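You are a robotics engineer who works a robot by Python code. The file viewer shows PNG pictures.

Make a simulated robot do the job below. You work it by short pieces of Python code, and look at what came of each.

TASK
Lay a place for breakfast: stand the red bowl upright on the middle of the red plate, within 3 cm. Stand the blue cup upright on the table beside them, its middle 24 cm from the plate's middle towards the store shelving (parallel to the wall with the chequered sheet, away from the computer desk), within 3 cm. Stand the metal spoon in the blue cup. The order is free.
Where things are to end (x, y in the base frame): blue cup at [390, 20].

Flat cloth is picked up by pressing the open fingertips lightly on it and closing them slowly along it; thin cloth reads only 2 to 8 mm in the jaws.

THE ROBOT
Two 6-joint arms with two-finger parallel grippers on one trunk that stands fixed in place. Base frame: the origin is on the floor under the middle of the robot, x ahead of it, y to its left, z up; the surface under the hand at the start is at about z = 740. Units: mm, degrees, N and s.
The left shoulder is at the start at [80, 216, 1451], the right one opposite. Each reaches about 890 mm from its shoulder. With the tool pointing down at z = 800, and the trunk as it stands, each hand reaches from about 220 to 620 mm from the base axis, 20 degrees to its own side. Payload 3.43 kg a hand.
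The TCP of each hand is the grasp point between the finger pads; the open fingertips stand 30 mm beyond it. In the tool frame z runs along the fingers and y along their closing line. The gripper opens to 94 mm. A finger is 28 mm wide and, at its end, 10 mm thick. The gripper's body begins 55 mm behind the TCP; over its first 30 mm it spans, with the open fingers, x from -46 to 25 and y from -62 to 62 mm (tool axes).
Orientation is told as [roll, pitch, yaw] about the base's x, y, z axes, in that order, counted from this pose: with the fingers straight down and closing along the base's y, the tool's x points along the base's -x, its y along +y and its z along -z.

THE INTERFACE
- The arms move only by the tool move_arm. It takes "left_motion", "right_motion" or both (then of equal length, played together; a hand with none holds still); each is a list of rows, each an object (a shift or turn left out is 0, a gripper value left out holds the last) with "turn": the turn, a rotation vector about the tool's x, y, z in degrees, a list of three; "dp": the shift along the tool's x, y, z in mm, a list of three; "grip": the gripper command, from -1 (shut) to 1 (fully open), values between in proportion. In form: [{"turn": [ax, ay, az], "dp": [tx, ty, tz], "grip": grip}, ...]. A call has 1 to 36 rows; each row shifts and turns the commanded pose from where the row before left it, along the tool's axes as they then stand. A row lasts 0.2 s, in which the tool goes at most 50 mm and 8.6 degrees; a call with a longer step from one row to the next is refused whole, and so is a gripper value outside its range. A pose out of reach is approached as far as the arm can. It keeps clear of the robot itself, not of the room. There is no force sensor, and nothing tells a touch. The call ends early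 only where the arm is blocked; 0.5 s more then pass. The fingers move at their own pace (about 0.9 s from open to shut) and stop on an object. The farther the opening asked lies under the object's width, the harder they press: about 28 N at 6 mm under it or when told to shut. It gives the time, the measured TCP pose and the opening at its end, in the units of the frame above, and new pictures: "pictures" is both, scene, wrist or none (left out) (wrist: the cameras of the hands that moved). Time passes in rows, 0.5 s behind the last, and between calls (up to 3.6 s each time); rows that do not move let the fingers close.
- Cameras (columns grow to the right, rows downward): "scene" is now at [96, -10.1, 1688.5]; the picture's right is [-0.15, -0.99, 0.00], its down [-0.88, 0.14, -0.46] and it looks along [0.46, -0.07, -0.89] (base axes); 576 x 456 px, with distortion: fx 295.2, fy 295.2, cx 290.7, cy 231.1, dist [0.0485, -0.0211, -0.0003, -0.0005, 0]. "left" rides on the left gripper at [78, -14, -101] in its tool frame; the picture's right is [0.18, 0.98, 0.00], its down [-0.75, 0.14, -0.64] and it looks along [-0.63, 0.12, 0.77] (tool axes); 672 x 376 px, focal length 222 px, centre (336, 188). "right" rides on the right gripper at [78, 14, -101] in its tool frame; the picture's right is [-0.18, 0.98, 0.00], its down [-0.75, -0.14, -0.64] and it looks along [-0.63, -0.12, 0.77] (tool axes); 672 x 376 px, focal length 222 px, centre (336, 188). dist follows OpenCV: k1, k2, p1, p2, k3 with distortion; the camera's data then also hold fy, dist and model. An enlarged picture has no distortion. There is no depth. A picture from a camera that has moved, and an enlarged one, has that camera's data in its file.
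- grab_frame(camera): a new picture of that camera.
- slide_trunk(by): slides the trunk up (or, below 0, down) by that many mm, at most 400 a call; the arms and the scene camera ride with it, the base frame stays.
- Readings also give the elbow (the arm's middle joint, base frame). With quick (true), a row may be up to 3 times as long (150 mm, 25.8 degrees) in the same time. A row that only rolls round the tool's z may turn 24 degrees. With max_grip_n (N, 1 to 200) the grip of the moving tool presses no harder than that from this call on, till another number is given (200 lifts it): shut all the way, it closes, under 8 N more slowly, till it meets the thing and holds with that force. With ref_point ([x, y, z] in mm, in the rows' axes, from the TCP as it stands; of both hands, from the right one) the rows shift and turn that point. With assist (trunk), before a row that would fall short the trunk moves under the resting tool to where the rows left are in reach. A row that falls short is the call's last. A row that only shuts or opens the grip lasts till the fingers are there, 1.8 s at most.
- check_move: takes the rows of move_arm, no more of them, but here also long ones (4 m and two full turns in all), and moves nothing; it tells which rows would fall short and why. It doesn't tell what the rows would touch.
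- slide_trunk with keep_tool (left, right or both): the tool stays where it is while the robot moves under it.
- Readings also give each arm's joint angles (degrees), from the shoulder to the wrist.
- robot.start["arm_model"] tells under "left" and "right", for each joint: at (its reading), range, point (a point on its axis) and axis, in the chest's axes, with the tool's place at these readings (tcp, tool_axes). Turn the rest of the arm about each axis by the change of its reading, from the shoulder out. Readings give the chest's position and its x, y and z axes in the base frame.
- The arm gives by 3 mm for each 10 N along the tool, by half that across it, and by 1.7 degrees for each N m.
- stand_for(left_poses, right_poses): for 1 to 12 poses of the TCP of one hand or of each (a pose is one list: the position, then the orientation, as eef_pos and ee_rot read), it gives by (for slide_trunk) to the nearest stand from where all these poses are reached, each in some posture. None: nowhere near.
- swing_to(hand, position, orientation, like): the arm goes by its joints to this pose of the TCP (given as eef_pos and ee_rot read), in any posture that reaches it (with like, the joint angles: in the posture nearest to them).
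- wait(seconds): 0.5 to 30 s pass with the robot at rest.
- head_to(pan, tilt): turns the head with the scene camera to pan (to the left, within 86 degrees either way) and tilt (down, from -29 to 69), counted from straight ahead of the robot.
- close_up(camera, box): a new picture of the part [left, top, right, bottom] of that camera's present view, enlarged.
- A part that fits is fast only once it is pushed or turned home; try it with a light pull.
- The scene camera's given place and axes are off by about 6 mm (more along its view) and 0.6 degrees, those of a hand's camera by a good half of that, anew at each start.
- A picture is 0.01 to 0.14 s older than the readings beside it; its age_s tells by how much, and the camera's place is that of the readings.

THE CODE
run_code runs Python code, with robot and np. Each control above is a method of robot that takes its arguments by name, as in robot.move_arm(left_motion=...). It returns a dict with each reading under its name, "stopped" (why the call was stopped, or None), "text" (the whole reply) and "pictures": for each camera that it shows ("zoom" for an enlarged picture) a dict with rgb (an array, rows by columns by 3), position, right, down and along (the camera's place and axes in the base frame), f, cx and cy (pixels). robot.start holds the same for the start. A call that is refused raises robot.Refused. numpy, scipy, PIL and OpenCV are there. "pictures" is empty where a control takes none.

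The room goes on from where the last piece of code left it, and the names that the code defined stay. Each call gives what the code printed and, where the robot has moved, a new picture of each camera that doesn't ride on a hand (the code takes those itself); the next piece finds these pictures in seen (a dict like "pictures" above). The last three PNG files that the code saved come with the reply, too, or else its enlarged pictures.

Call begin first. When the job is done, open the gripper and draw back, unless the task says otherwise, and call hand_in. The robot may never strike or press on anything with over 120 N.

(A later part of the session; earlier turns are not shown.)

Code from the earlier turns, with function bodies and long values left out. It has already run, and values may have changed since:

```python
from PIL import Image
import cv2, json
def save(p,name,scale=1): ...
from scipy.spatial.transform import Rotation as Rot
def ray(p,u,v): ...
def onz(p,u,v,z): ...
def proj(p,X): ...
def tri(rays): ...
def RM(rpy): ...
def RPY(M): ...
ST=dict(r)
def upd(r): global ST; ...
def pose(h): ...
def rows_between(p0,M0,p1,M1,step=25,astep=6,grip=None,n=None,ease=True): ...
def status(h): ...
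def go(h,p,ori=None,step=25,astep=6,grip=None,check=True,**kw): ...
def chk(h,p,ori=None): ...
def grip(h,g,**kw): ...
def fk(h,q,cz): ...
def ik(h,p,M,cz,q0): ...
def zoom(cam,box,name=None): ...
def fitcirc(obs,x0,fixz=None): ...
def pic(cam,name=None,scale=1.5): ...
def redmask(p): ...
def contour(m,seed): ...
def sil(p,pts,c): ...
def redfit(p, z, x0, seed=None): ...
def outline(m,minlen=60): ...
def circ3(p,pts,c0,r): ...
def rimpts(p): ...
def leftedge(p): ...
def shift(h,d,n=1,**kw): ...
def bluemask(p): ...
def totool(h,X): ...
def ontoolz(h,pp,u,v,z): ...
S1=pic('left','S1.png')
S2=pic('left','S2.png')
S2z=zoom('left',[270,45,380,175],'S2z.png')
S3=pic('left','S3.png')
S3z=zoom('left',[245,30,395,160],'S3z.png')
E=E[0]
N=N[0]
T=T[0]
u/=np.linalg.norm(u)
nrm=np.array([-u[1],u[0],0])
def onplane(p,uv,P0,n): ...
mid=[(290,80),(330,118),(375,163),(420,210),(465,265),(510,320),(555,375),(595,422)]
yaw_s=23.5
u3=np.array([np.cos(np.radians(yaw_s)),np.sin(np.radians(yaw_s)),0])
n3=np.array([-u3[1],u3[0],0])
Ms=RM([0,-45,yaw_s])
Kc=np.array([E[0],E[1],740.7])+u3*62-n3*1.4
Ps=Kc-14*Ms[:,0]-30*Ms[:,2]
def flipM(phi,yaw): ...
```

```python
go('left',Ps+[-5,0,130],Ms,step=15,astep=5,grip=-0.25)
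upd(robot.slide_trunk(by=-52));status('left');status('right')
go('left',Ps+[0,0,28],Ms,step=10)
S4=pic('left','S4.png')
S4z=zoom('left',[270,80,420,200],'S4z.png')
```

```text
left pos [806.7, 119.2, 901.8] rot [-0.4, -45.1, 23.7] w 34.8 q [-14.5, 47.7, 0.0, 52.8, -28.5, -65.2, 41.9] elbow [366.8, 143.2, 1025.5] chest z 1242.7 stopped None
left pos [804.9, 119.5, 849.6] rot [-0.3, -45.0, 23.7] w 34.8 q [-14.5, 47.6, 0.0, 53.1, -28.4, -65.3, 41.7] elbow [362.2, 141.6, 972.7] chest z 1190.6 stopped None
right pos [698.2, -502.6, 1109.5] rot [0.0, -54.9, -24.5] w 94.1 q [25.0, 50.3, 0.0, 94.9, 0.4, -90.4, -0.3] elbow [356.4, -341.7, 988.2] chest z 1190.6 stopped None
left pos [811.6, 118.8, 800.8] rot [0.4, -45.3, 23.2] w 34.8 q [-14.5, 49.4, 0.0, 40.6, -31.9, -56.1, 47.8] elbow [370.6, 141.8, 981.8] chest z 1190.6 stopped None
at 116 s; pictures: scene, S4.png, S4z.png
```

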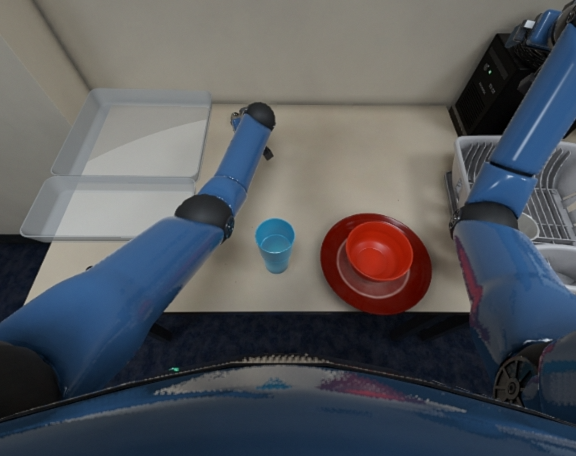

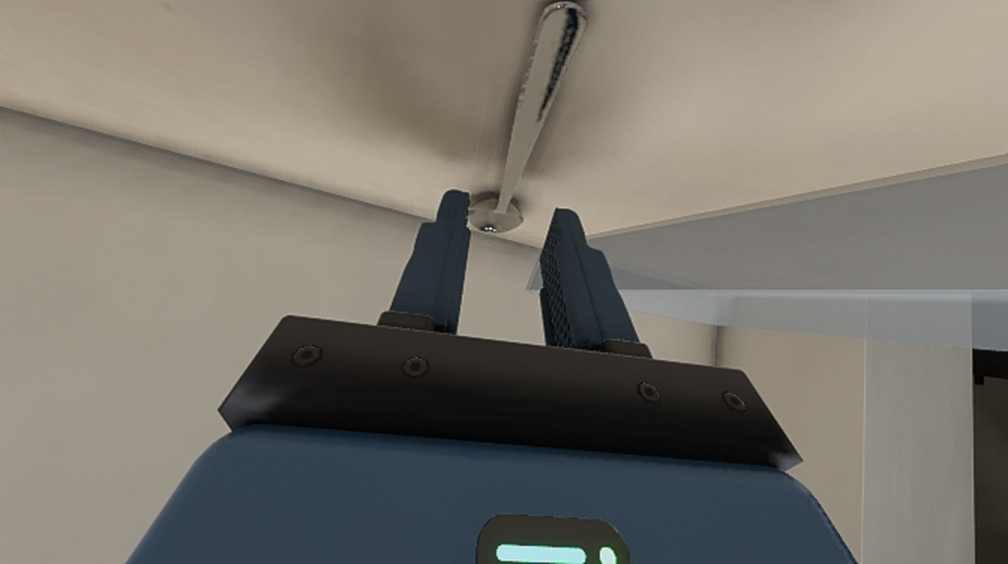

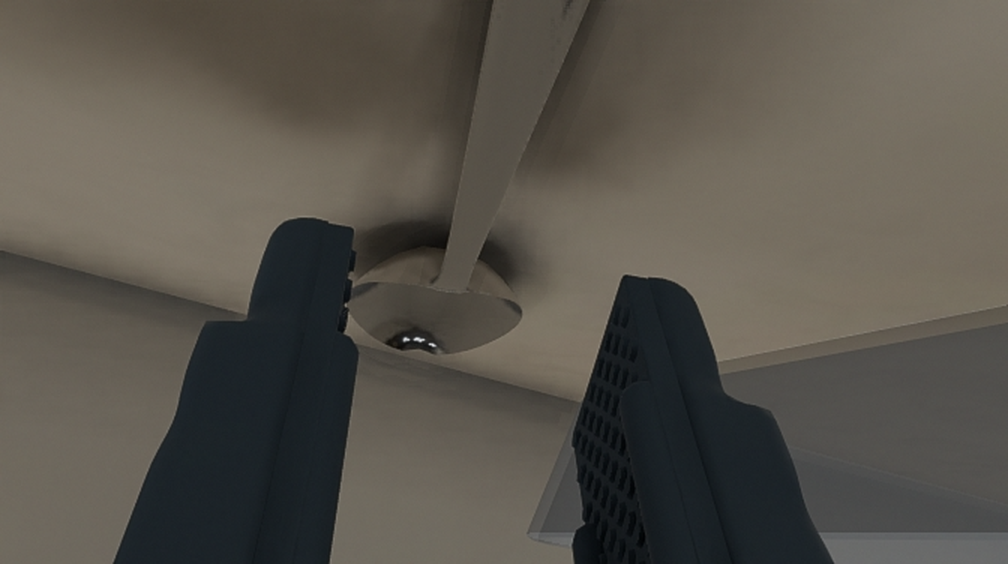

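```python
print('tips',ontoolz('left',S4z,353/1.5,227/1.5,30),ontoolz('left',S4z,624/1.5,275/1.5,30))
print('end',tri([ray(S2z,543/1.5,63/1.5),ray(S3z,270/1.5,58/1.5),ray(S4,566/1.5,3/1.5)]))
print('neck',tri([ray(S2z,492/1.5,434/1.5),ray(S3z,617/1.5,444/1.5),ray(S4z,452/1.5,291/1.5)]))
for uv,z in (((539,2),741.5),((510,90),744),((490,165),747),((452,291),754)):
    P=onz(S4z,uv[0]/1.5,uv[1]/1.5,z);print(P,round((P-E)@u3,1),totool('left',P))
def fkpose(h):
    P,M,_=fk(h,ST[h+'_joint angles'],ST['chest position'][2]);return P
print(fkpose('left'))
shift('left',[0,0,-22],n=4)
S5=pic('left','S5.png')
S5z=zoom('left',[270,80,420,200],'S5z.png')
p,M=pose('left');print('corner',p+14*M[:,0]+30*M[:,2])
```

```text
tips [ 17.2 -16.6  30. ] [17.  20.8 30. ]
end (array([763. , 100.5, 737.5]), [0.806776290176931, 0.6502636069910822, 0.7302299277214517])
neck (array([879.7, 152.1, 753.8]), [0.6184725963202226, 0.6022133503706586, 0.2555770841584691])
[804.2 118.2 741.5] 45.1 [47.1  2.1 36.7]
[820.5 125.1 744. ] 62.9 [32.9  2.  47.6]
[837.3 132.9 747. ] 81.4 [17.7  2.4 58.6]
[879.  151.4 754. ] 127.0 [-19.3   2.8  86.1]
[811.2 119.5 801.7]
left pos [810.7, 119.9, 778.2] rot [0.3, -45.3, 23.2] w 34.8 q [-14.5, 50.7, 0.0, 34.1, -33.9, -51.7, 51.3] elbow [377.7, 139.9, 989.3] chest z 1190.6 stopped None
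corner [821.2 124.6 747.1]
at 117 s; pictures: scene, S5.png, S5z.png
```

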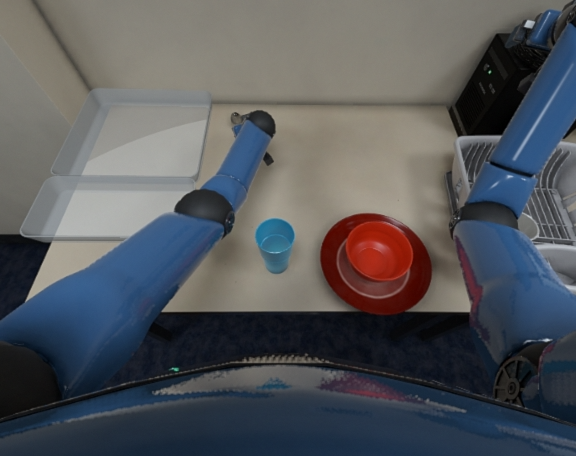

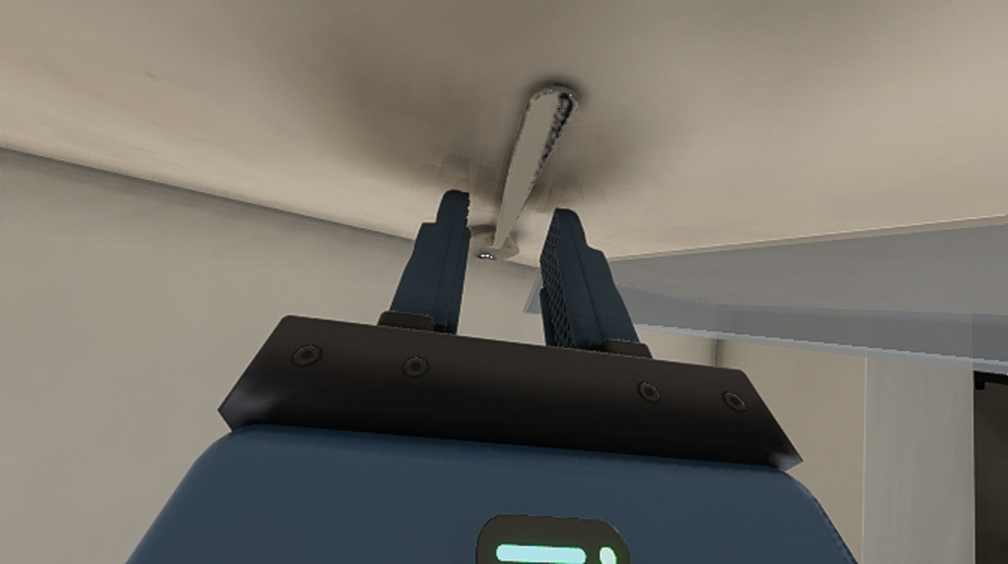

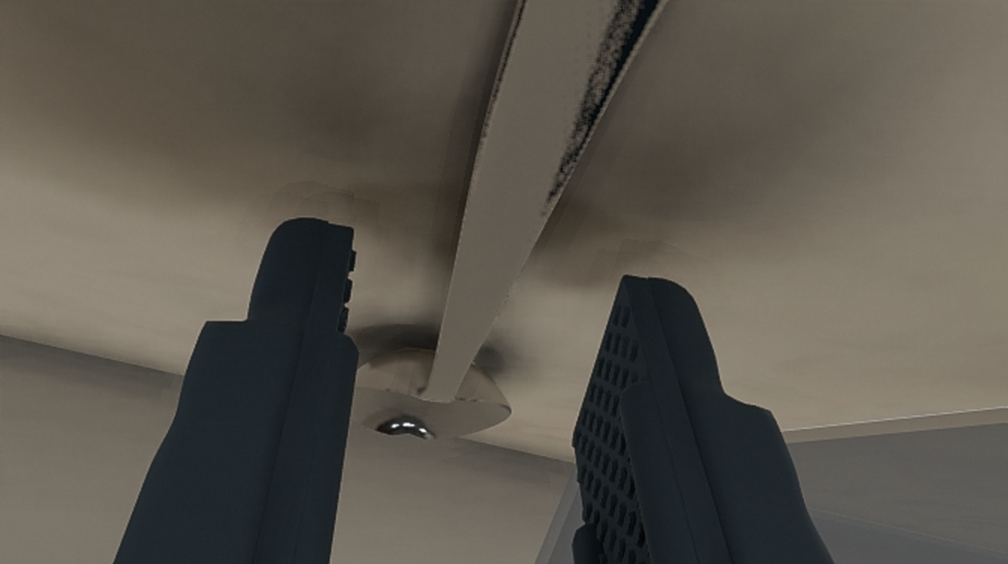

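```python
def endv():
    z=robot.close_up(camera='left',box=[330,45,410,105])['pictures']['zoom']
    return z
def vshift(a,b):
    ga=cv2.GaussianBlur(cv2.cvtColor(a['rgb'],cv2.COLOR_RGB2GRAY),(0,0),2).astype(np.float32);gb=cv2.GaussianBlur(cv2.cvtColor(b['rgb'],cv2.COLOR_RGB2GRAY),(0,0),2).astype(np.float32)
    g=cv2.GaussianBlur(ga,(0,0),3)[:, 250:450].mean(1); 
    return g
def endrow(z):
    g=cv2.GaussianBlur(cv2.cvtColor(z['rgb'],cv2.COLOR_RGB2GRAY).astype(np.float32),(0,0),3)
    sub=g[:300,230:420]; v,u_=np.unravel_index(np.argmin(sub),sub.shape); return v,u_
shift('left',[0,0,-4],n=2)
zs=[endv()];print(fkpose('left'))
for i in range(2):
    shift('left',[0,0,-1.3]);zs.append(endv());print(fkpose('left'))
Image.fromarray(np.hstack([z['rgb'][:,200:480] for z in zs])).save('ends.png')
S6z=zoom('left',[270,80,420,200],'S6z.png')
p,M=pose('left');print('corner',p+14*M[:,0]+30*M[:,2])
```

```text
left pos [810.6, 118.3, 772.9] rot [0.3, -45.1, 23.3] w 34.8 q [-14.5, 51.2, 0.0, 32.4, -34.5, -50.7, 52.2] elbow [373.7, 138.6, 990.5] chest z 1190.6 stopped None
[811.5 119.4 776.1]
left pos [811.0, 120.3, 773.4] rot [0.4, -45.3, 23.3] w 34.8 q [-14.4, 51.3, 0.0, 31.8, -34.7, -50.3, 52.4] elbow [373.2, 140.2, 993.0] chest z 1190.6 stopped None
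[811.4 120.7 773.8]
left pos [809.8, 120.5, 771.0] rot [0.4, -45.3, 23.3] w 34.9 q [-14.4, 51.2, 0.0, 31.8, -34.7, -50.2, 52.6] elbow [373.2, 140.2, 993.0] chest z 1190.6 stopped None
[810.9 120.7 772.7]
corner [820.3 125.2 739.9]
at 119 s; pictures: scene, ends.png, S6z.png
```

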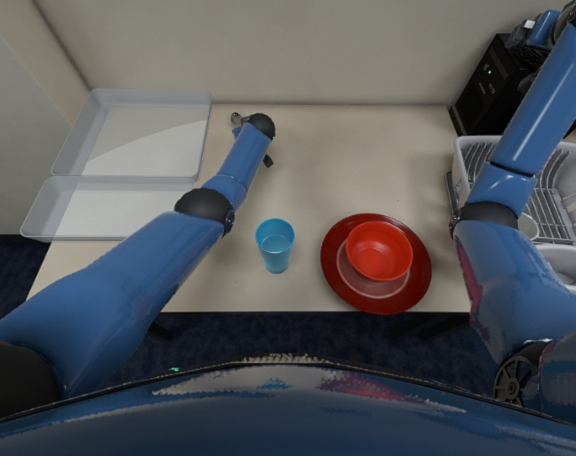

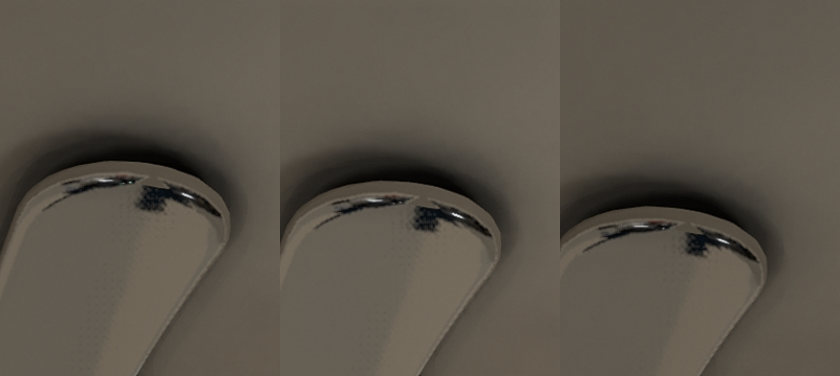

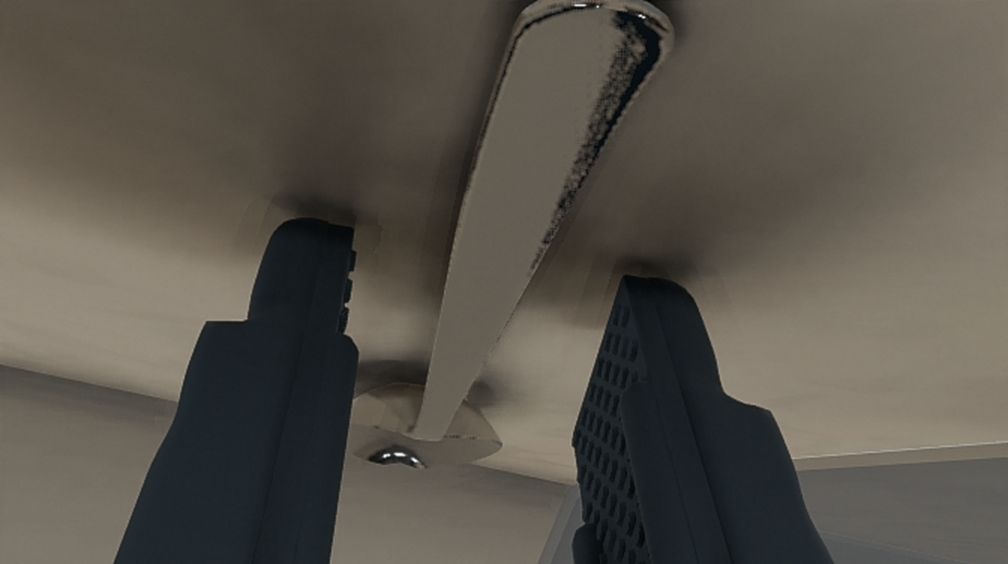

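```python
shift('left',[0,0,-1.0]);zs.append(endv())
Image.fromarray(np.hstack([z['rgb'][:,200:480] for z in zs[-3:]])).save('ends.png')
S7z=zoom('left',[270,80,420,200],'S7z.png')
rows=[{'grip':g} for g in np.linspace(-0.35,-1,8)]+[{'grip':-1}]*4
upd(robot.move_arm(left_motion=rows));status('left')
S8z=zoom('left',[270,80,420,200],'S8z.png')
```

```text
left pos [809.8, 120.4, 770.9] rot [0.1, -45.3, 23.3] w 34.9 q [-14.4, 51.4, 0.0, 31.3, -34.9, -49.8, 52.8] elbow [375.2, 141.3, 996.0] chest z 1190.6 stopped None
left pos [810.0, 120.0, 770.9] rot [0.1, -45.2, 23.8] w 8.6 q [-14.5, 51.5, 0.0, 31.1, -34.9, -49.9, 53.2] elbow [378.6, 139.2, 993.4] chest z 1190.6 stopped None
at 123 s; pictures: scene, ends.png, S7z.png, S8z.png
```

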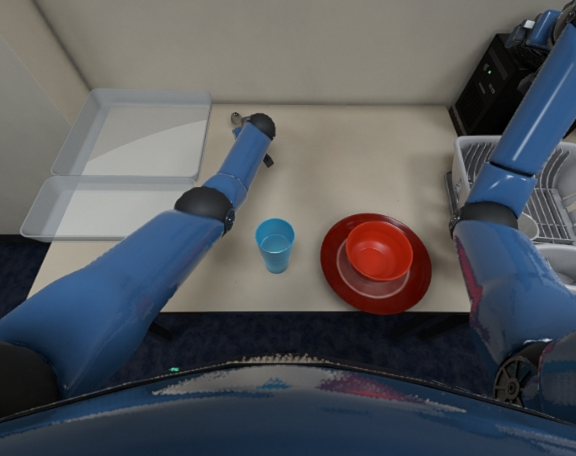

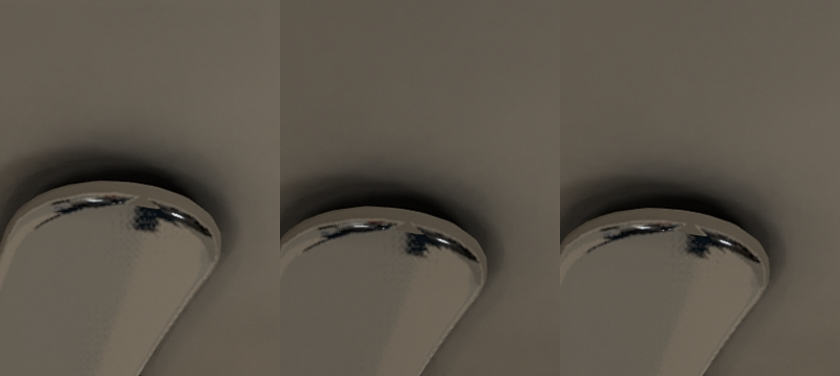

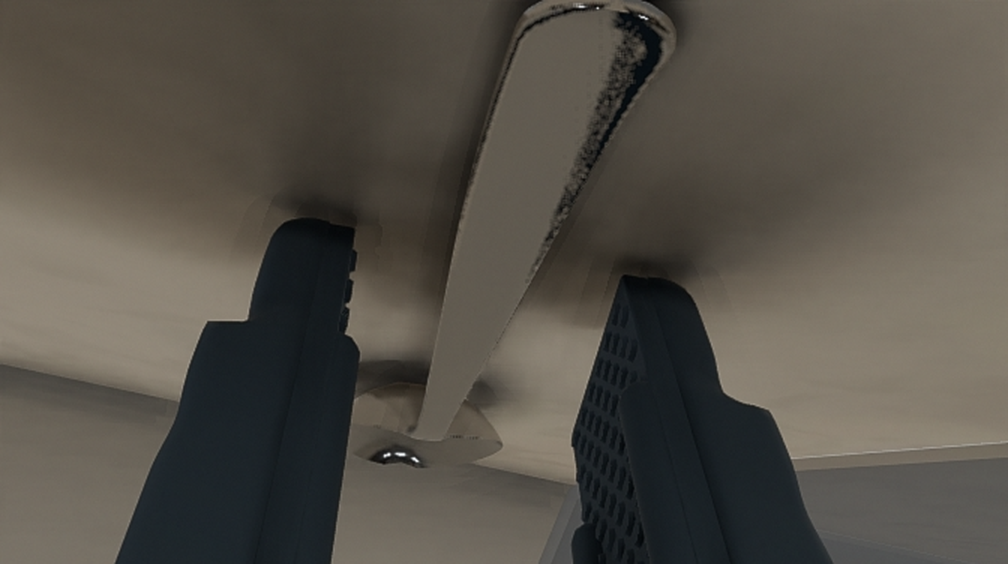

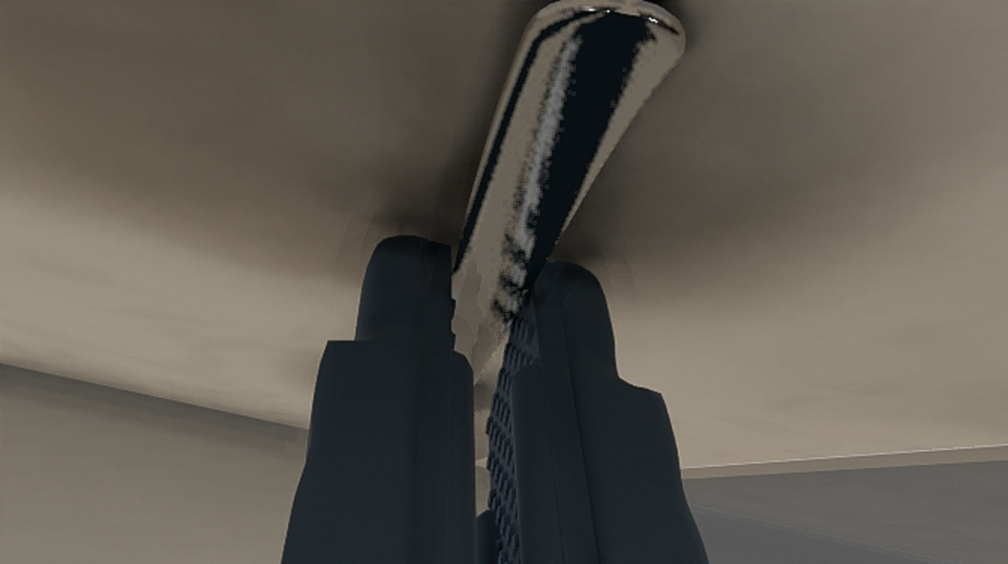

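```python
Psg,Msg=pose('left')
shift('left',[0,0,8],n=4)
S9=pic('left','S9.png')
shift('left',[0,0,22],n=4)
upd(robot.wait(seconds=1));status('left')
S10=pic('left','S10.png')
S10z=zoom('left',[270,80,420,200],'S10z.png')
```

```text
left pos [810.4, 121.0, 777.4] rot [0.0, -45.0, 23.6] w 8.6 q [-14.5, 50.5, 0.0, 34.6, -33.7, -52.1, 51.4] elbow [374.2, 139.6, 987.4] chest z 1190.5 stopped None
left pos [810.0, 119.2, 800.1] rot [0.0, -45.1, 23.7] w 8.6 q [-14.5, 49.3, 0.0, 40.7, -31.8, -56.2, 48.1] elbow [371.9, 140.3, 981.9] chest z 1190.6 stopped None
left pos [810.0, 119.3, 799.7] rot [0.0, -45.1, 23.7] w 8.6 q [-14.5, 49.3, 0.0, 40.7, -31.8, -56.2, 48.1] elbow [371.9, 140.3, 981.9] chest z 1190.6 stopped None
at 126 s; pictures: scene, S9.png, S10.png, S10z.png
```

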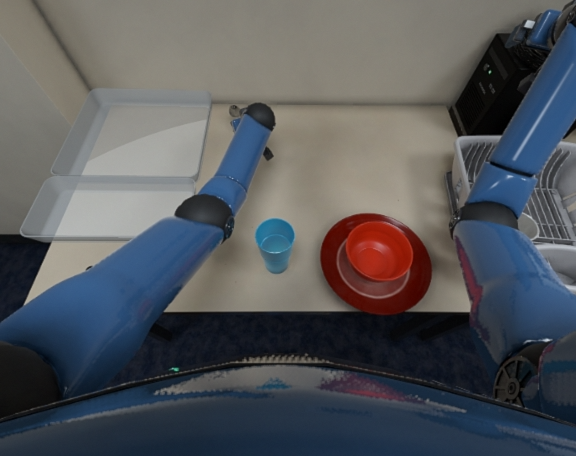

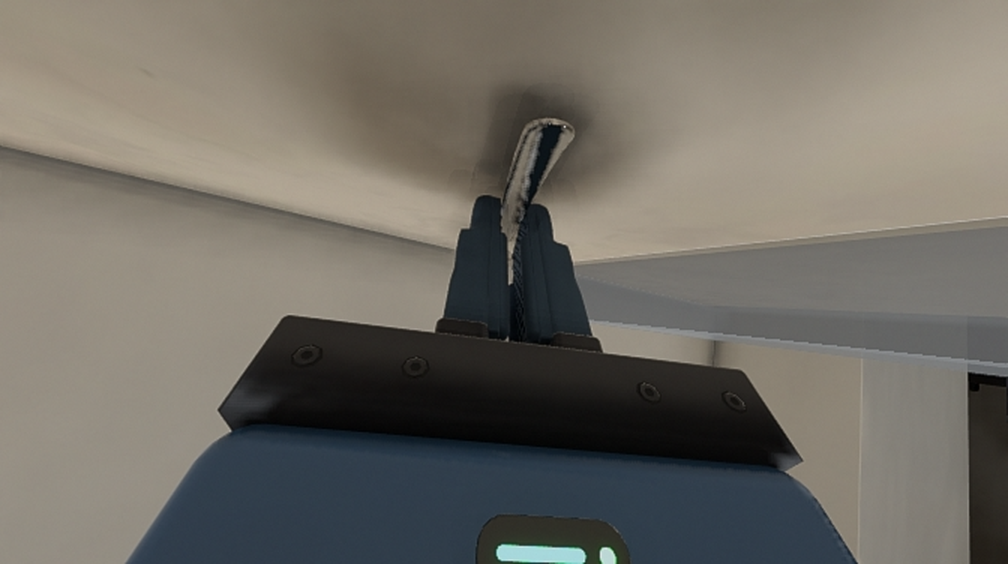

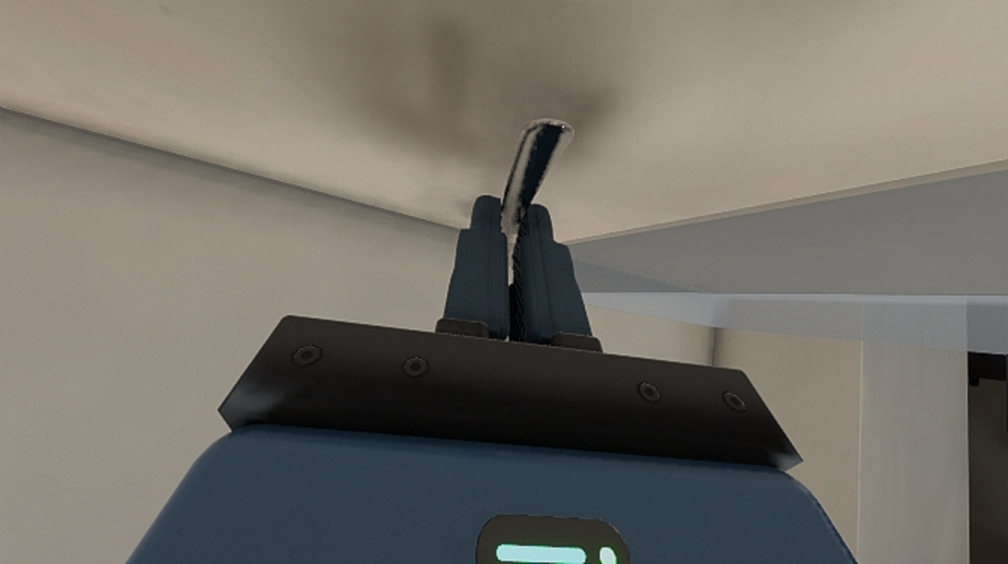

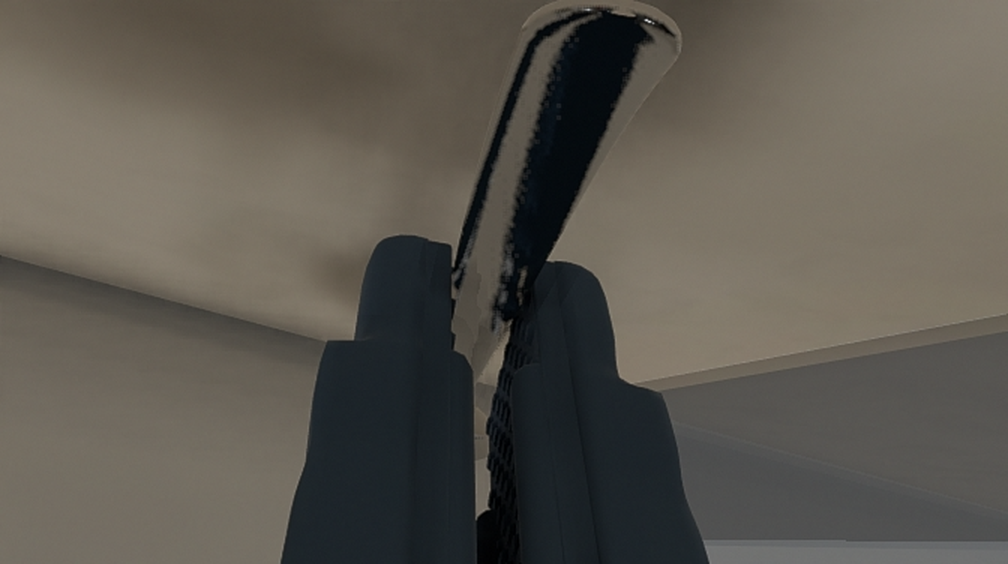

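```python
corr=np.array([0,0,2.0])-n3*2.0
spE,spN,spT=[(X+corr-Psg)@Msg for X in (E,N,T)]
spG=(np.array([E[0],E[1],745.5])+u3*63-n3*2-Psg)@Msg
print(spE,spG,spN,spT)
upd(robot.slide_trunk(by=250));status('left');status('right')
cz=ST['chest position'][2]
CUP=np.array([392.,21.])
def finalpose(phi,yw,tipr,tipz):
    Mf=flipM(phi,yw);h=np.array([np.cos(np.radians(yw)),np.sin(np.radians(yw)),0])
    return np.r_[CUP,tipz]+h*tipr-Mf@spT,Mf,h
for phi in (45,40,35,32):
    Pf,Mf,h=finalpose(phi,-60,-8,745)
    print(phi,Pf,[ (round((Pf+Mf@s_-np.r_[CUP,0])@h,1),round((Pf+Mf@s_)[2],1)) for s_ in (spE,spG,spN,spT,np.array([14,0,30]),np.array([-14,0,30]),np.array([-14,0,-10]),np.array([-46,0,-55]))])
for phi,tz in ((42,930),(42,860),(35,745)):
    Pf,Mf,h=finalpose(phi,-60,-5,tz);q,e=ik('left',Pf,Mf,cz,[-20,-10,0,110,20,-70,135]);print(Pf,q,e)
```

```text
[ 57.7  -0.2 -14.9] [ 9.7 -0.6 26.3] [-43.3  -0.6  64.4] [-87.4  -2.4 114.6]
left pos [811.1, 121.0, 1049.0] rot [0.1, -45.0, 23.7] w 8.6 q [-14.5, 49.1, 0.0, 41.6, -31.6, -56.8, 47.6] elbow [369.0, 138.8, 1228.1] chest z 1436.6 stopped None
right pos [701.6, -501.4, 1357.6] rot [0.0, -54.8, -24.5] w 94.1 q [24.9, 50.7, 0.0, 94.7, 0.4, -90.6, -0.3] elbow [356.6, -342.8, 1234.2] chest z 1436.6 stopped None
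45 [376.3  43.4 887.8] [(np.float64(3.0), np.float64(939.1)), (np.float64(-1.8), np.float64(876.1)), (np.float64(-12.3), np.float64(811.7)), (np.float64(-8.0), np.float64(745.0)), (np.float64(3.9), np.float64(876.5)), (np.float64(-15.9), np.float64(856.7)), (np.float64(-44.2), np.float64(885.0)), (np.float64(-98.7), np.float64(894.2))]
40 [382.5  32.6 889. ] [(np.float64(19.9), np.float64(937.4)), (np.float64(9.6), np.float64(875.1)), (np.float64(-6.5), np.float64(811.8)), (np.float64(-8.0), np.float64(745.0)), (np.float64(15.3), np.float64(875.0)), (np.float64(-6.2), np.float64(857.0)), (np.float64(-31.9), np.float64(887.6)), (np.float64(-85.3), np.float64(901.5))]
35 [388.8  21.7 889. ] [(np.float64(36.5), np.float64(934.3)), (np.float64(20.9), np.float64(873.0)), (np.float64(-0.7), np.float64(811.4)), (np.float64(-8.0), np.float64(745.0)), (np.float64(26.5), np.float64(872.5)), (np.float64(3.6), np.float64(856.4)), (np.float64(-19.4), np.float64(889.2)), (np.float64(-71.4), np.float64(907.7))]
32 [392.6  15.1 888.5] [(np.float64(46.4), np.float64(931.7)), (np.float64(27.5), np.float64(871.4)), (np.float64(2.8), np.float64(810.9)), (np.float64(-8.0), np.float64(745.0)), (np.float64(33.1), np.float64(870.5)), (np.float64(9.4), np.float64(855.6)), (np.float64(-11.8), np.float64(889.6)), (np.float64(-62.8), np.float64(910.8))]
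[ 381.5   34.3 1073.6] [-15.  -12.4   0.  137.2  28.2 -92.1 144.5] 4.967795788604633e-13
[ 381.5   34.3 1003.6] [-15.  -16.9   0.  127.4  28.8 -79.5 137.7] 5.00372010528089e-13
[390.3  19.1 889. ] [-20.7 -13.9   0.  107.1  23.3 -66.6 136.4] 1.5236028569153406e-13
at 130 s; pictures: scene
```

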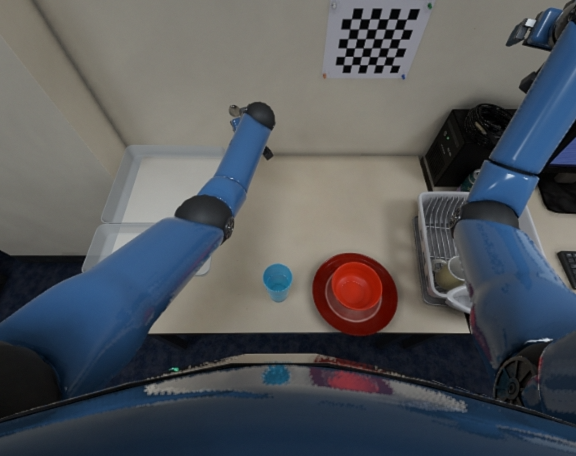

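```python
def jpath(h,q1,n):
    q0=np.array(ST[h+'_joint angles']);cz=ST['chest position'][2]
    P0,M0,_=fk(h,q0,cz);pp,MM=P0,M0;rows=[];tips=[]
    for t in (1-np.cos(np.linspace(0,np.pi,n+1)[1:]))/2:
        P,M,_=fk(h,q0+(np.array(q1)-q0)*t,cz)
        rows.append({'dp':(MM.T@(P-pp)).tolist(),'turn':np.degrees(Rot.from_matrix(MM.T@M).as_rotvec()).tolist()});pp,MM=P,M;tips.append(P+M@spT)
    return rows,np.array(tips)
go('left',[660,110,1060],None,step=18)
Pf,Mf,h=finalpose(42,-60,-3,925)
qf,e=ik('left',Pf+[90,40,0],Mf,cz,[-20,-10,0,110,20,-70,135]);print(qf,e)
rows,tips=jpath('left',qf,34);print(tips[::4],max(np.linalg.norm(r_['turn']) for r_ in rows))
r_=robot.check_move(left_motion=rows);print(r_['text'])
if 'every row' in r_['text']:
    upd(robot.move_arm(left_motion=rows));status('left')
    S11=pic('left','S11.png')
```

```text
left pos [658.1, 108.7, 1060.4] rot [0.0, -45.0, 23.7] w 8.6 q [-20.4, 21.7, 0.0, 91.8, -30.1, -79.3, 40.5] elbow [239.9, 158.5, 1113.3] chest z 1438.2 stopped None
[ -4.3   0.4   0.  123.4  33.8 -95.8 136.4] 4.5258625960386807e-13
[[ 789.8  164.  1044.1]
 [ 779.1  170.3 1032.2]
 [ 753.1  179.9 1005.9]
 [ 711.5  182.4  970.3]
 [ 656.8  168.4  936.4]
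 [ 596.7  138.6  916.3]
 [ 541.1  103.9  913.5]
 [ 500.2   76.7  920.6]
 [ 481.3   64.1  926.3]] 5.806495916783867
every row is in reach
left pos [474.3, 73.0, 1068.4] rot [0.2, 41.8, 119.9] w 8.6 q [-4.0, 0.9, 0.0, 123.1, 34.0, -96.3, 136.2] elbow [121.7, 213.4, 1074.3] chest z 1438.2 stopped None
at 139 s; pictures: scene, S11.png
```

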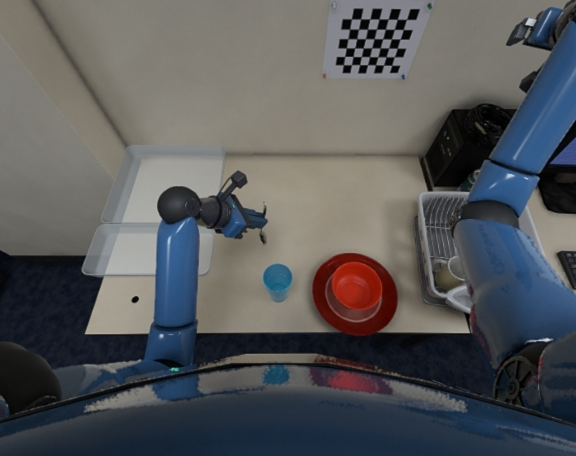

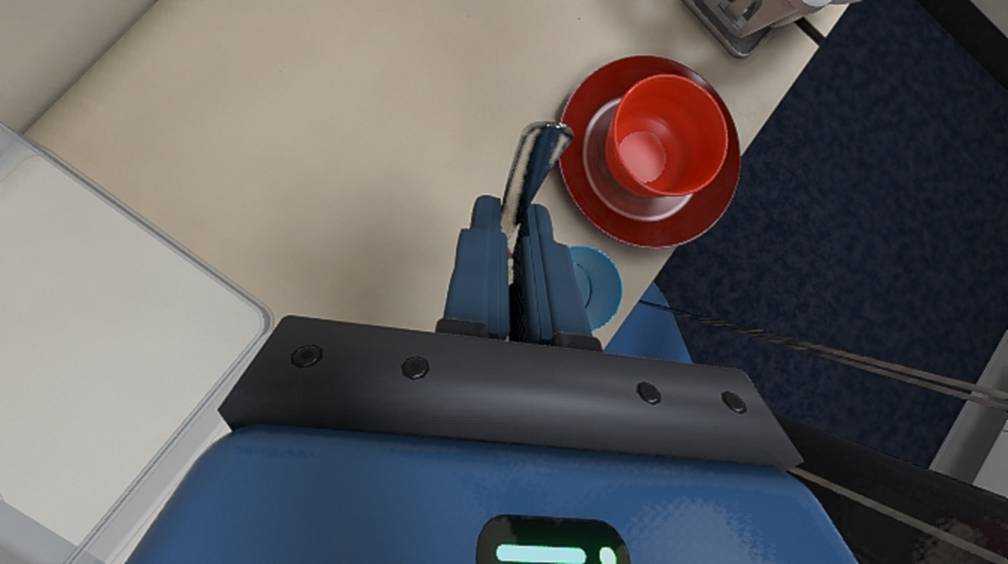

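```python
from PIL import ImageDraw
def overlay(p,name,pts=[],circles=[],scale=1.5):
    im=Image.fromarray(p['rgb']).resize((int(p['rgb'].shape[1]*scale),int(p['rgb'].shape[0]*scale)),Image.LANCZOS);d=ImageDraw.Draw(im)
    for X in pts:
        u_,v=proj(p,X)[0]*scale;d.ellipse([u_-3,v-3,u_+3,v+3],outline=(255,255,0))
    for c,r_ in circles:
        a=np.linspace(0,2*np.pi,40);uv=proj(p,np.array(c)+r_*np.stack([np.cos(a),np.sin(a),0*a],1))*scale
        for u_,v in uv: d.ellipse([u_-1,v-1,u_+1,v+1],fill=(255,0,255))
    im.save(name)
def sppts():
    p,M=pose('left');return [p+M@s_ for s_ in (spE,spG,spN,spT)]
Pf,Mf,h=finalpose(42,-60,-3,915)
go('left',Pf,Mf,step=15)
Zq=zoom('scene',[225,215,335,310]);overlay(Zq,'Zq.png',sppts(),[([*CUP,889.5],42.5),([*CUP,740],30)])
S12=pic('left');overlay(S12,'S12.png',sppts(),[([*CUP,889.5],42.5)])
print(sppts())
```

```text
left pos [382.1, 33.3, 1058.7] rot [-0.4, 42.0, 119.9] w 8.6 q [-15.4, -13.6, 0.0, 135.3, 27.7, -88.9, 143.3] elbow [32.8, 230.0, 1073.5] chest z 1438.2 stopped None
[array([ 398.6,    4.8, 1108.3]), array([ 395.1,   12.2, 1045.7]), array([388.5,  24.4, 981.9]), array([390.7,  24.7, 915.1])]
at 142 s; pictures: scene, Zq.png, S12.png
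```

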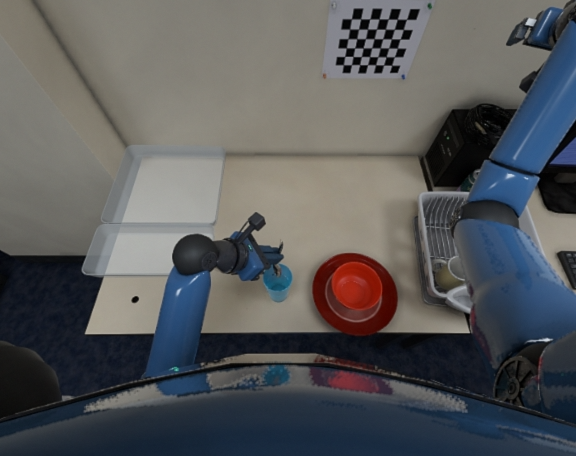

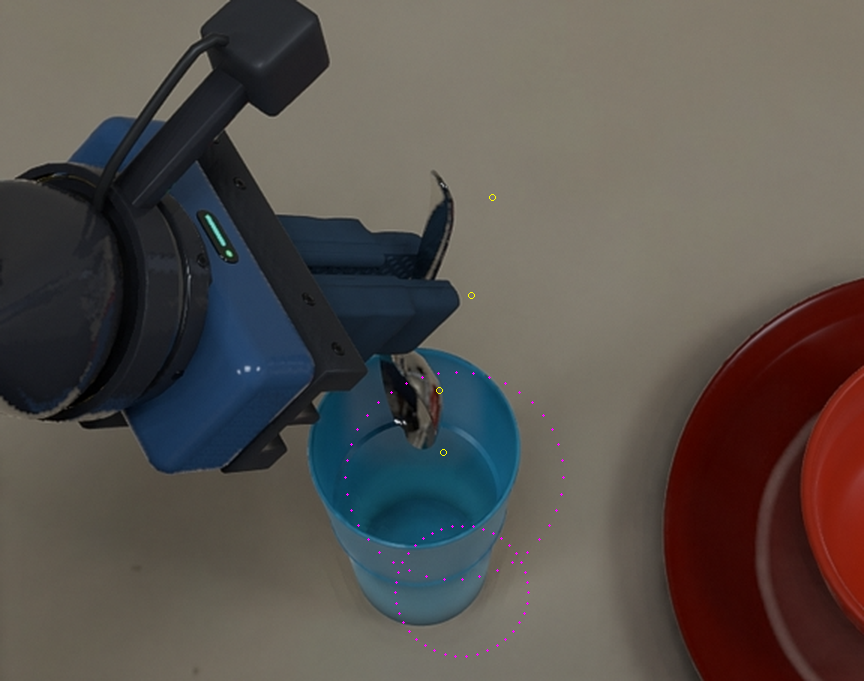

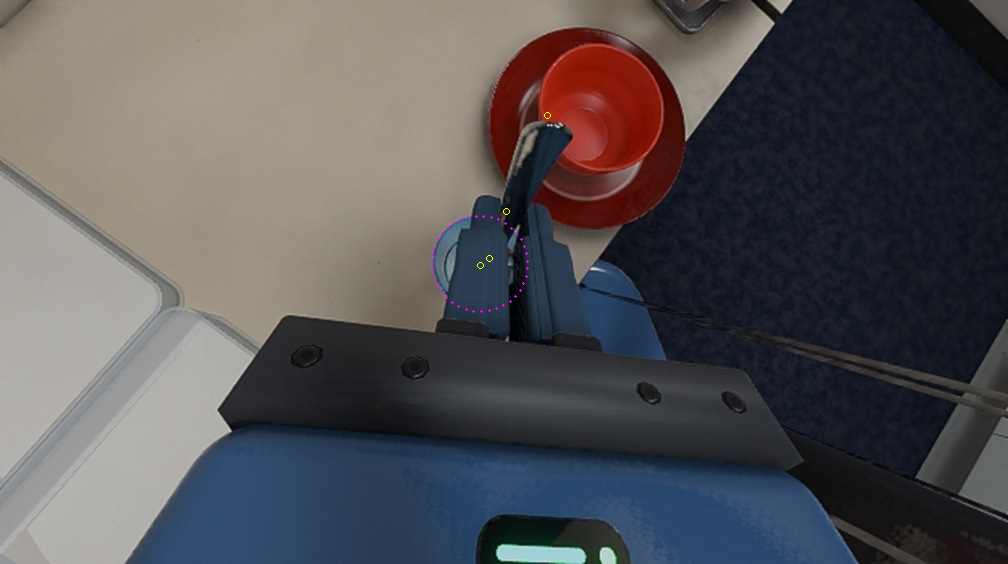

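```python
Mo=RM([0,-45,80]);Po=np.array([400,-165,955.])
print(ik('right',Po,Mo,cz,[15,0,0,100,-40,-90,-90]))
chk('right',[560,-330,1150],[0,-50,20])
go('right',[560,-330,1150],[0,-50,20],step=35)
r_=chk('right',Po,Mo)
if 'every row' in r_['text']:
    go('right',Po,Mo,step=22)
    O1=pic('right');overlay(O1,'O1.png',sppts(),[([*CUP,889.5],42.5),([*CUP,740],30)])
```

```text
(array([  17.4,   -7.5,    0. ,  109. ,   46.1, -103.3,  -86.9]), np.float64(1.91815910841084e-12))
every row is in reach
right pos [562.4, -328.2, 1150.9] rot [-0.3, -50.1, 20.1] w 94.1 q [26.4, 12.7, 0.0, 120.7, 33.7, -93.0, -31.9] elbow [184.3, -267.3, 1091.1] chest z 1438.2 stopped None
every row is in reach
right pos [398.7, -164.2, 953.9] rot [-0.1, -45.0, 80.1] w 94.1 q [17.6, -7.7, 0.0, 109.1, 46.2, -103.4, -87.2] elbow [66.8, -213.0, 1069.3] chest z 1438.2 stopped None
at 148 s; pictures: scene, O1.png
```

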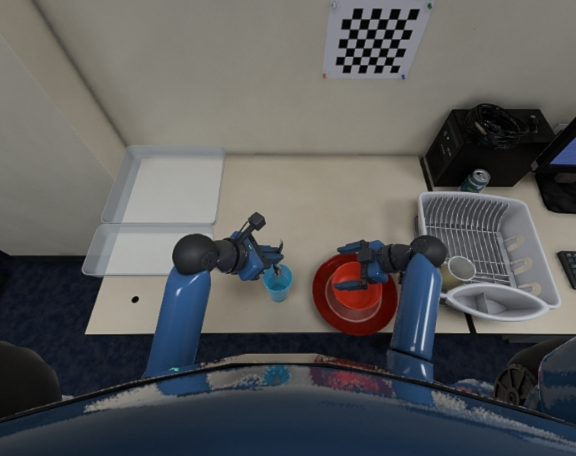

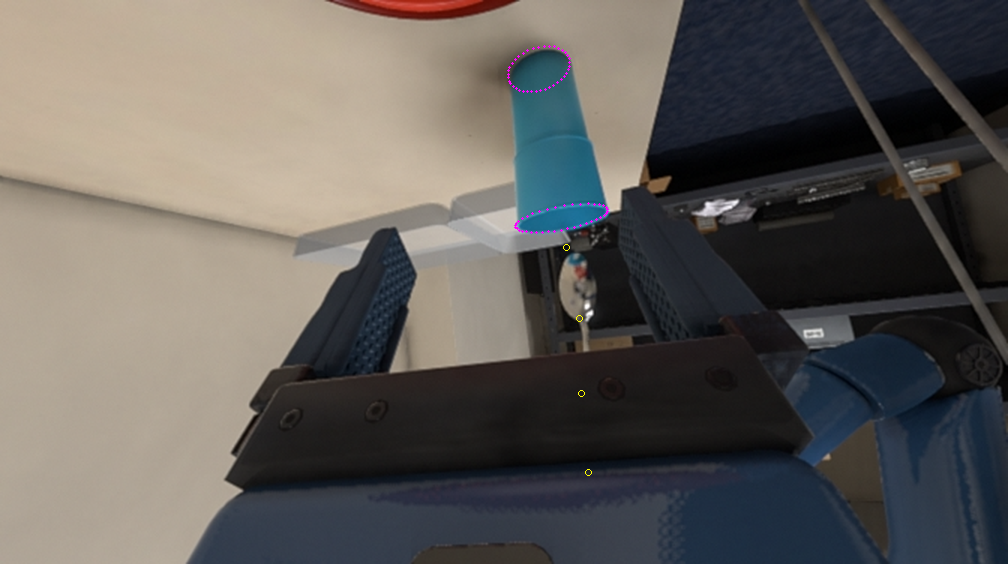

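```python
O1z=zoom('right',[325,120,445,240]);overlay(O1z,'O1z.png',sppts(),[([*CUP,889.5],42.5)])
# scene zoom corrected by the offset seen at the cup's rim
Zqc=dict(Zq);Zqc['cx']=Zq['cx']-41/1.5;Zqc['cy']=Zq['cy']-29/1.5
X=tri([ray(Zqc,423/1.5,448/1.5),ray(O1,575/1.5,252/1.5)]);print(X,totool('left',X[0]),spT)
```

```text
(array([381.1,  16.7, 921.5]), [2.2602780705335968, 2.2602780705336634]) [-81.5   9.9 111.3] [-87.4  -2.4 114.6]
at 148 s; pictures: O1z.png
```

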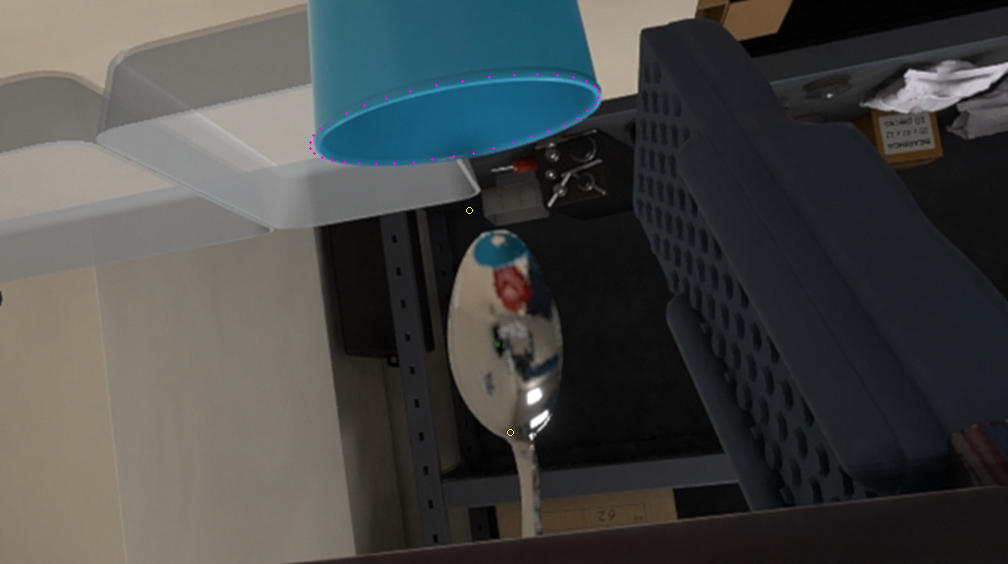

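```python
spT=np.array([-82.5,9.5,112.3]);spN=np.array([-42,4.5,63.]);spE=np.array([57.7,-3,-14.9])
def fingerpts(w):
    P=[]
    for z in np.arange(-55,31,3.):
        t=10 if z>17 else (15 if z>0 else 18)
        for x in (-15,0,15):
            for s_ in (-1,1): P.append([x,s_*(w/2+t),z])
    return np.array(P)
def clear(P,M,w):
    W=P+fingerpts(w)@M.T;k=W[:,2]<892
    if not k.any(): return 99
    rin=40.3-(889-W[k,2])*0.07
    return (rin-np.hypot(*(W[k,:2]-CUP).T)).min()
def fpose(phi,tipr,tipy,tipz,yw=-60):
    P,M,h=finalpose(phi,yw,tipr,tipz);return P+M[:,1]*tipy,M,h
for phi in (44,42,40,38,36):
    for tr in (-8,-4,0,4):
        P,M,h=fpose(phi,tr,8,745)
        print(phi,tr,round(clear(P,M,9),1),round(clear(P,M,18),1),'G r',round((P+M@spG-np.r_[CUP,0])@h,1),'z',round((P+M@spG)[2]))
```

```text
44 -8 -19.4 -21.4 G r -1.4 z 871
44 -4 -15.8 -17.9 G r 2.6 z 871
44 0 -12.2 -14.4 G r 6.6 z 871
44 4 -8.7 -11.0 G r 10.6 z 871
42 -8 -13.0 -15.2 G r 3.0 z 871
42 -4 -9.5 -11.8 G r 7.0 z 871
42 0 -6.0 -8.5 G r 11.0 z 871
42 4 -2.7 -5.3 G r 15.0 z 871
40 -8 -8.5 -10.8 G r 7.3 z 870
40 -4 -5.0 -7.5 G r 11.3 z 870
40 0 -1.7 -4.4 G r 15.3 z 870
40 4 1.6 -1.4 G r 19.3 z 870
38 -8 -2.6 -5.3 G r 11.7 z 870
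38 -4 0.7 -2.2 G r 15.7 z 870
38 0 3.8 0.7 G r 19.7 z 870
38 4 5.4 3.1 G r 23.7 z 870
36 -8 1.6 -1.4 G r 16.0 z 869
36 -4 4.6 1.5 G r 20.0 z 869
36 0 5.0 2.7 G r 24.0 z 869
36 4 1.4 -0.7 G r 28.0 z 869
at 148 s; pictures: none, as the robot has not moved
```

```python
best=[]
for phi in (36,34,32,30,28):
    for tr in (-18,-16,-14,-12,-10,-8,-6,-4,-2):
        P,M,h=fpose(phi,tr,9,745)
        best.append((round(clear(P,M,16),1),round(clear(P,M,9),1),phi,tr,round((P+M@spG-np.r_[CUP,0])@h,1)))
for b in sorted(best,reverse=True)[:10]: print([float(x) for x in b])
```

```text
[6.1, 8.0, 30.0, -16.0, 20.8]
[5.4, 8.0, 32.0, -12.0, 20.6]
[5.1, 6.9, 34.0, -6.0, 22.3]
[4.8, 7.3, 30.0, -18.0, 18.8]
[4.8, 6.5, 32.0, -10.0, 22.6]
[4.5, 6.2, 30.0, -14.0, 22.8]
[4.3, 6.8, 36.0, -2.0, 22.0]
[4.2, 5.9, 28.0, -18.0, 23.0]
[4.1, 6.6, 32.0, -14.0, 18.6]
[3.7, 6.2, 34.0, -8.0, 20.3]
at 148 s; pictures: none, as the robot has not moved
```

```python
P,M,h=fpose(32,-12,8,912);chk('left',P,M)
go('left',P,M,step=8,astep=3)
P,M,h=fpose(32,-12,8,850);go('left',P,M,step=12)
O2z=zoom('right',[315,100,455,240]);overlay(O2z,'O2z.png',sppts(),[([*CUP,889.5],42.5)])
Zq=zoom('scene',[235,235,325,310]);
def sc(Z,k=1):
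    Zc_=dict(Z);s_=Z['f']/Zq0f;Zc_['cx']=Z['cx']-41/1.5*s_;Zc_['cy']=Z['cy']-29/1.5*s_;return Zc_
Zq0f=Zqc['f']
overlay(sc(Zq),'Zq.png',sppts(),[([*CUP,889.5],42.5)])
```

```text
every row is in reach
left pos [391.1, 22.8, 1051.7] rot [0.4, 32.0, 120.3] w 8.6 q [-20.6, -6.6, 0.0, 131.8, 20.2, -98.9, 148.6] elbow [78.0, 216.1, 1074.0] chest z 1438.2 stopped None
left pos [395.2, 22.7, 988.6] rot [0.0, 32.3, 120.0] w 8.6 q [-20.5, -10.7, 0.0, 123.2, 19.9, -86.7, 143.9] elbow [52.4, 224.9, 1074.8] chest z 1438.2 stopped None
at 152 s; pictures: scene, O2z.png, Zq.png
```

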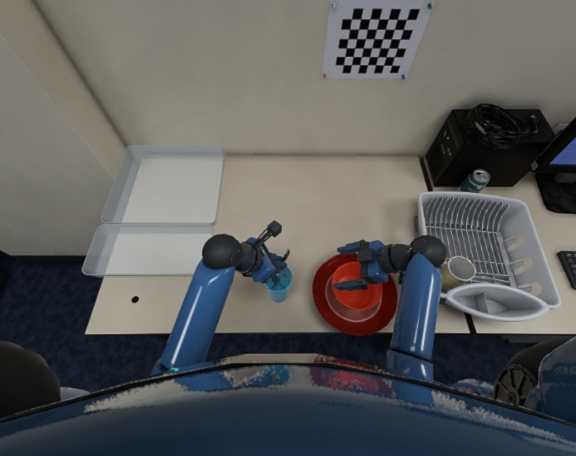

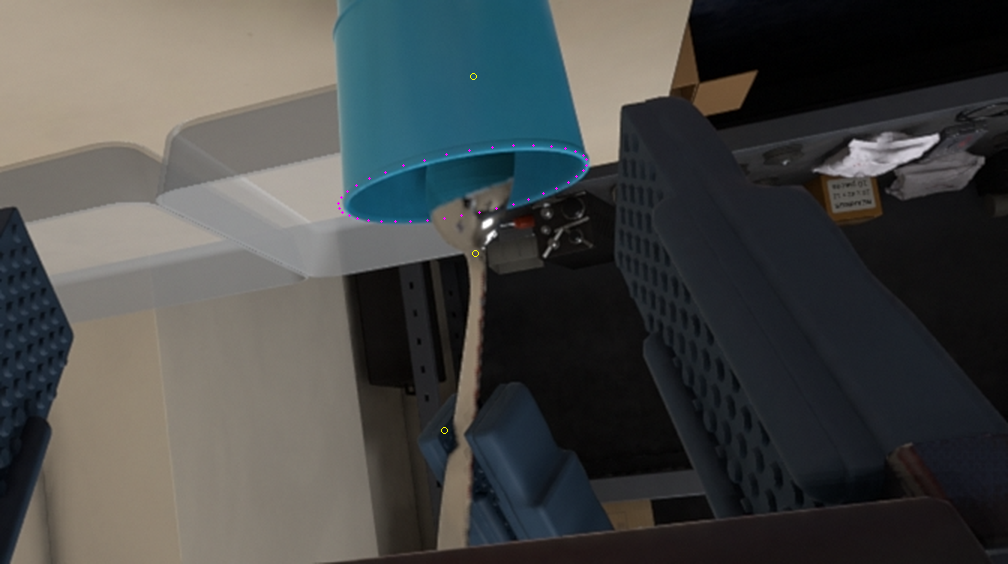

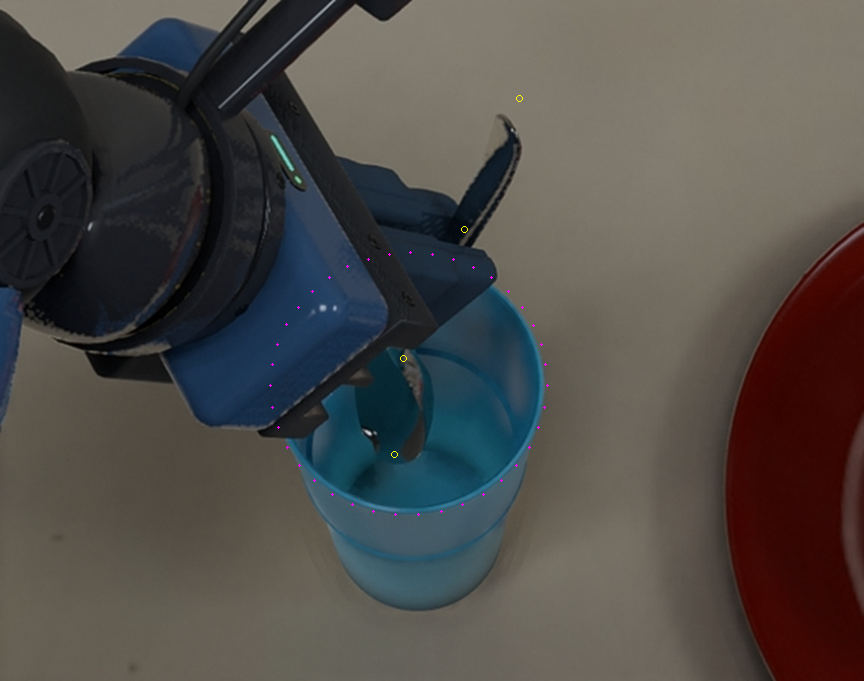

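```python
P,M,h=fpose(32,-12,8,785);print(P)
shift('left',[0,0,P[2]-pose('left')[0][2]],n=7)
print(fkpose('left'))
def views(tag):
    a=zoom('right',[315,100,455,240]);overlay(a,'O'+tag+'.png',sppts(),[([*CUP,889.5],42.5)])
    b=zoom('scene',[235,235,325,310]);overlay(sc(b),'Z'+tag+'.png',sppts(),[([*CUP,889.5],42.5)])
    c=zoom('left',[230,70,450,230]);overlay(c,'L'+tag+'.png',[],[([*CUP,889.5],42.5)])
    return a,b,c
V1=views('v1')
```

```text
[392.5  23.1 924. ]
left pos [393.4, 22.8, 923.6] rot [-0.1, 32.5, 119.8] w 8.6 q [-20.5, -12.5, 0.0, 113.1, 20.6, -75.4, 139.7] elbow [39.3, 231.9, 1072.9] chest z 1438.2 stopped None
[395.1  23.5 925.6]
at 153 s; pictures: scene, Ov1.png, Zv1.png, Lv1.png
```

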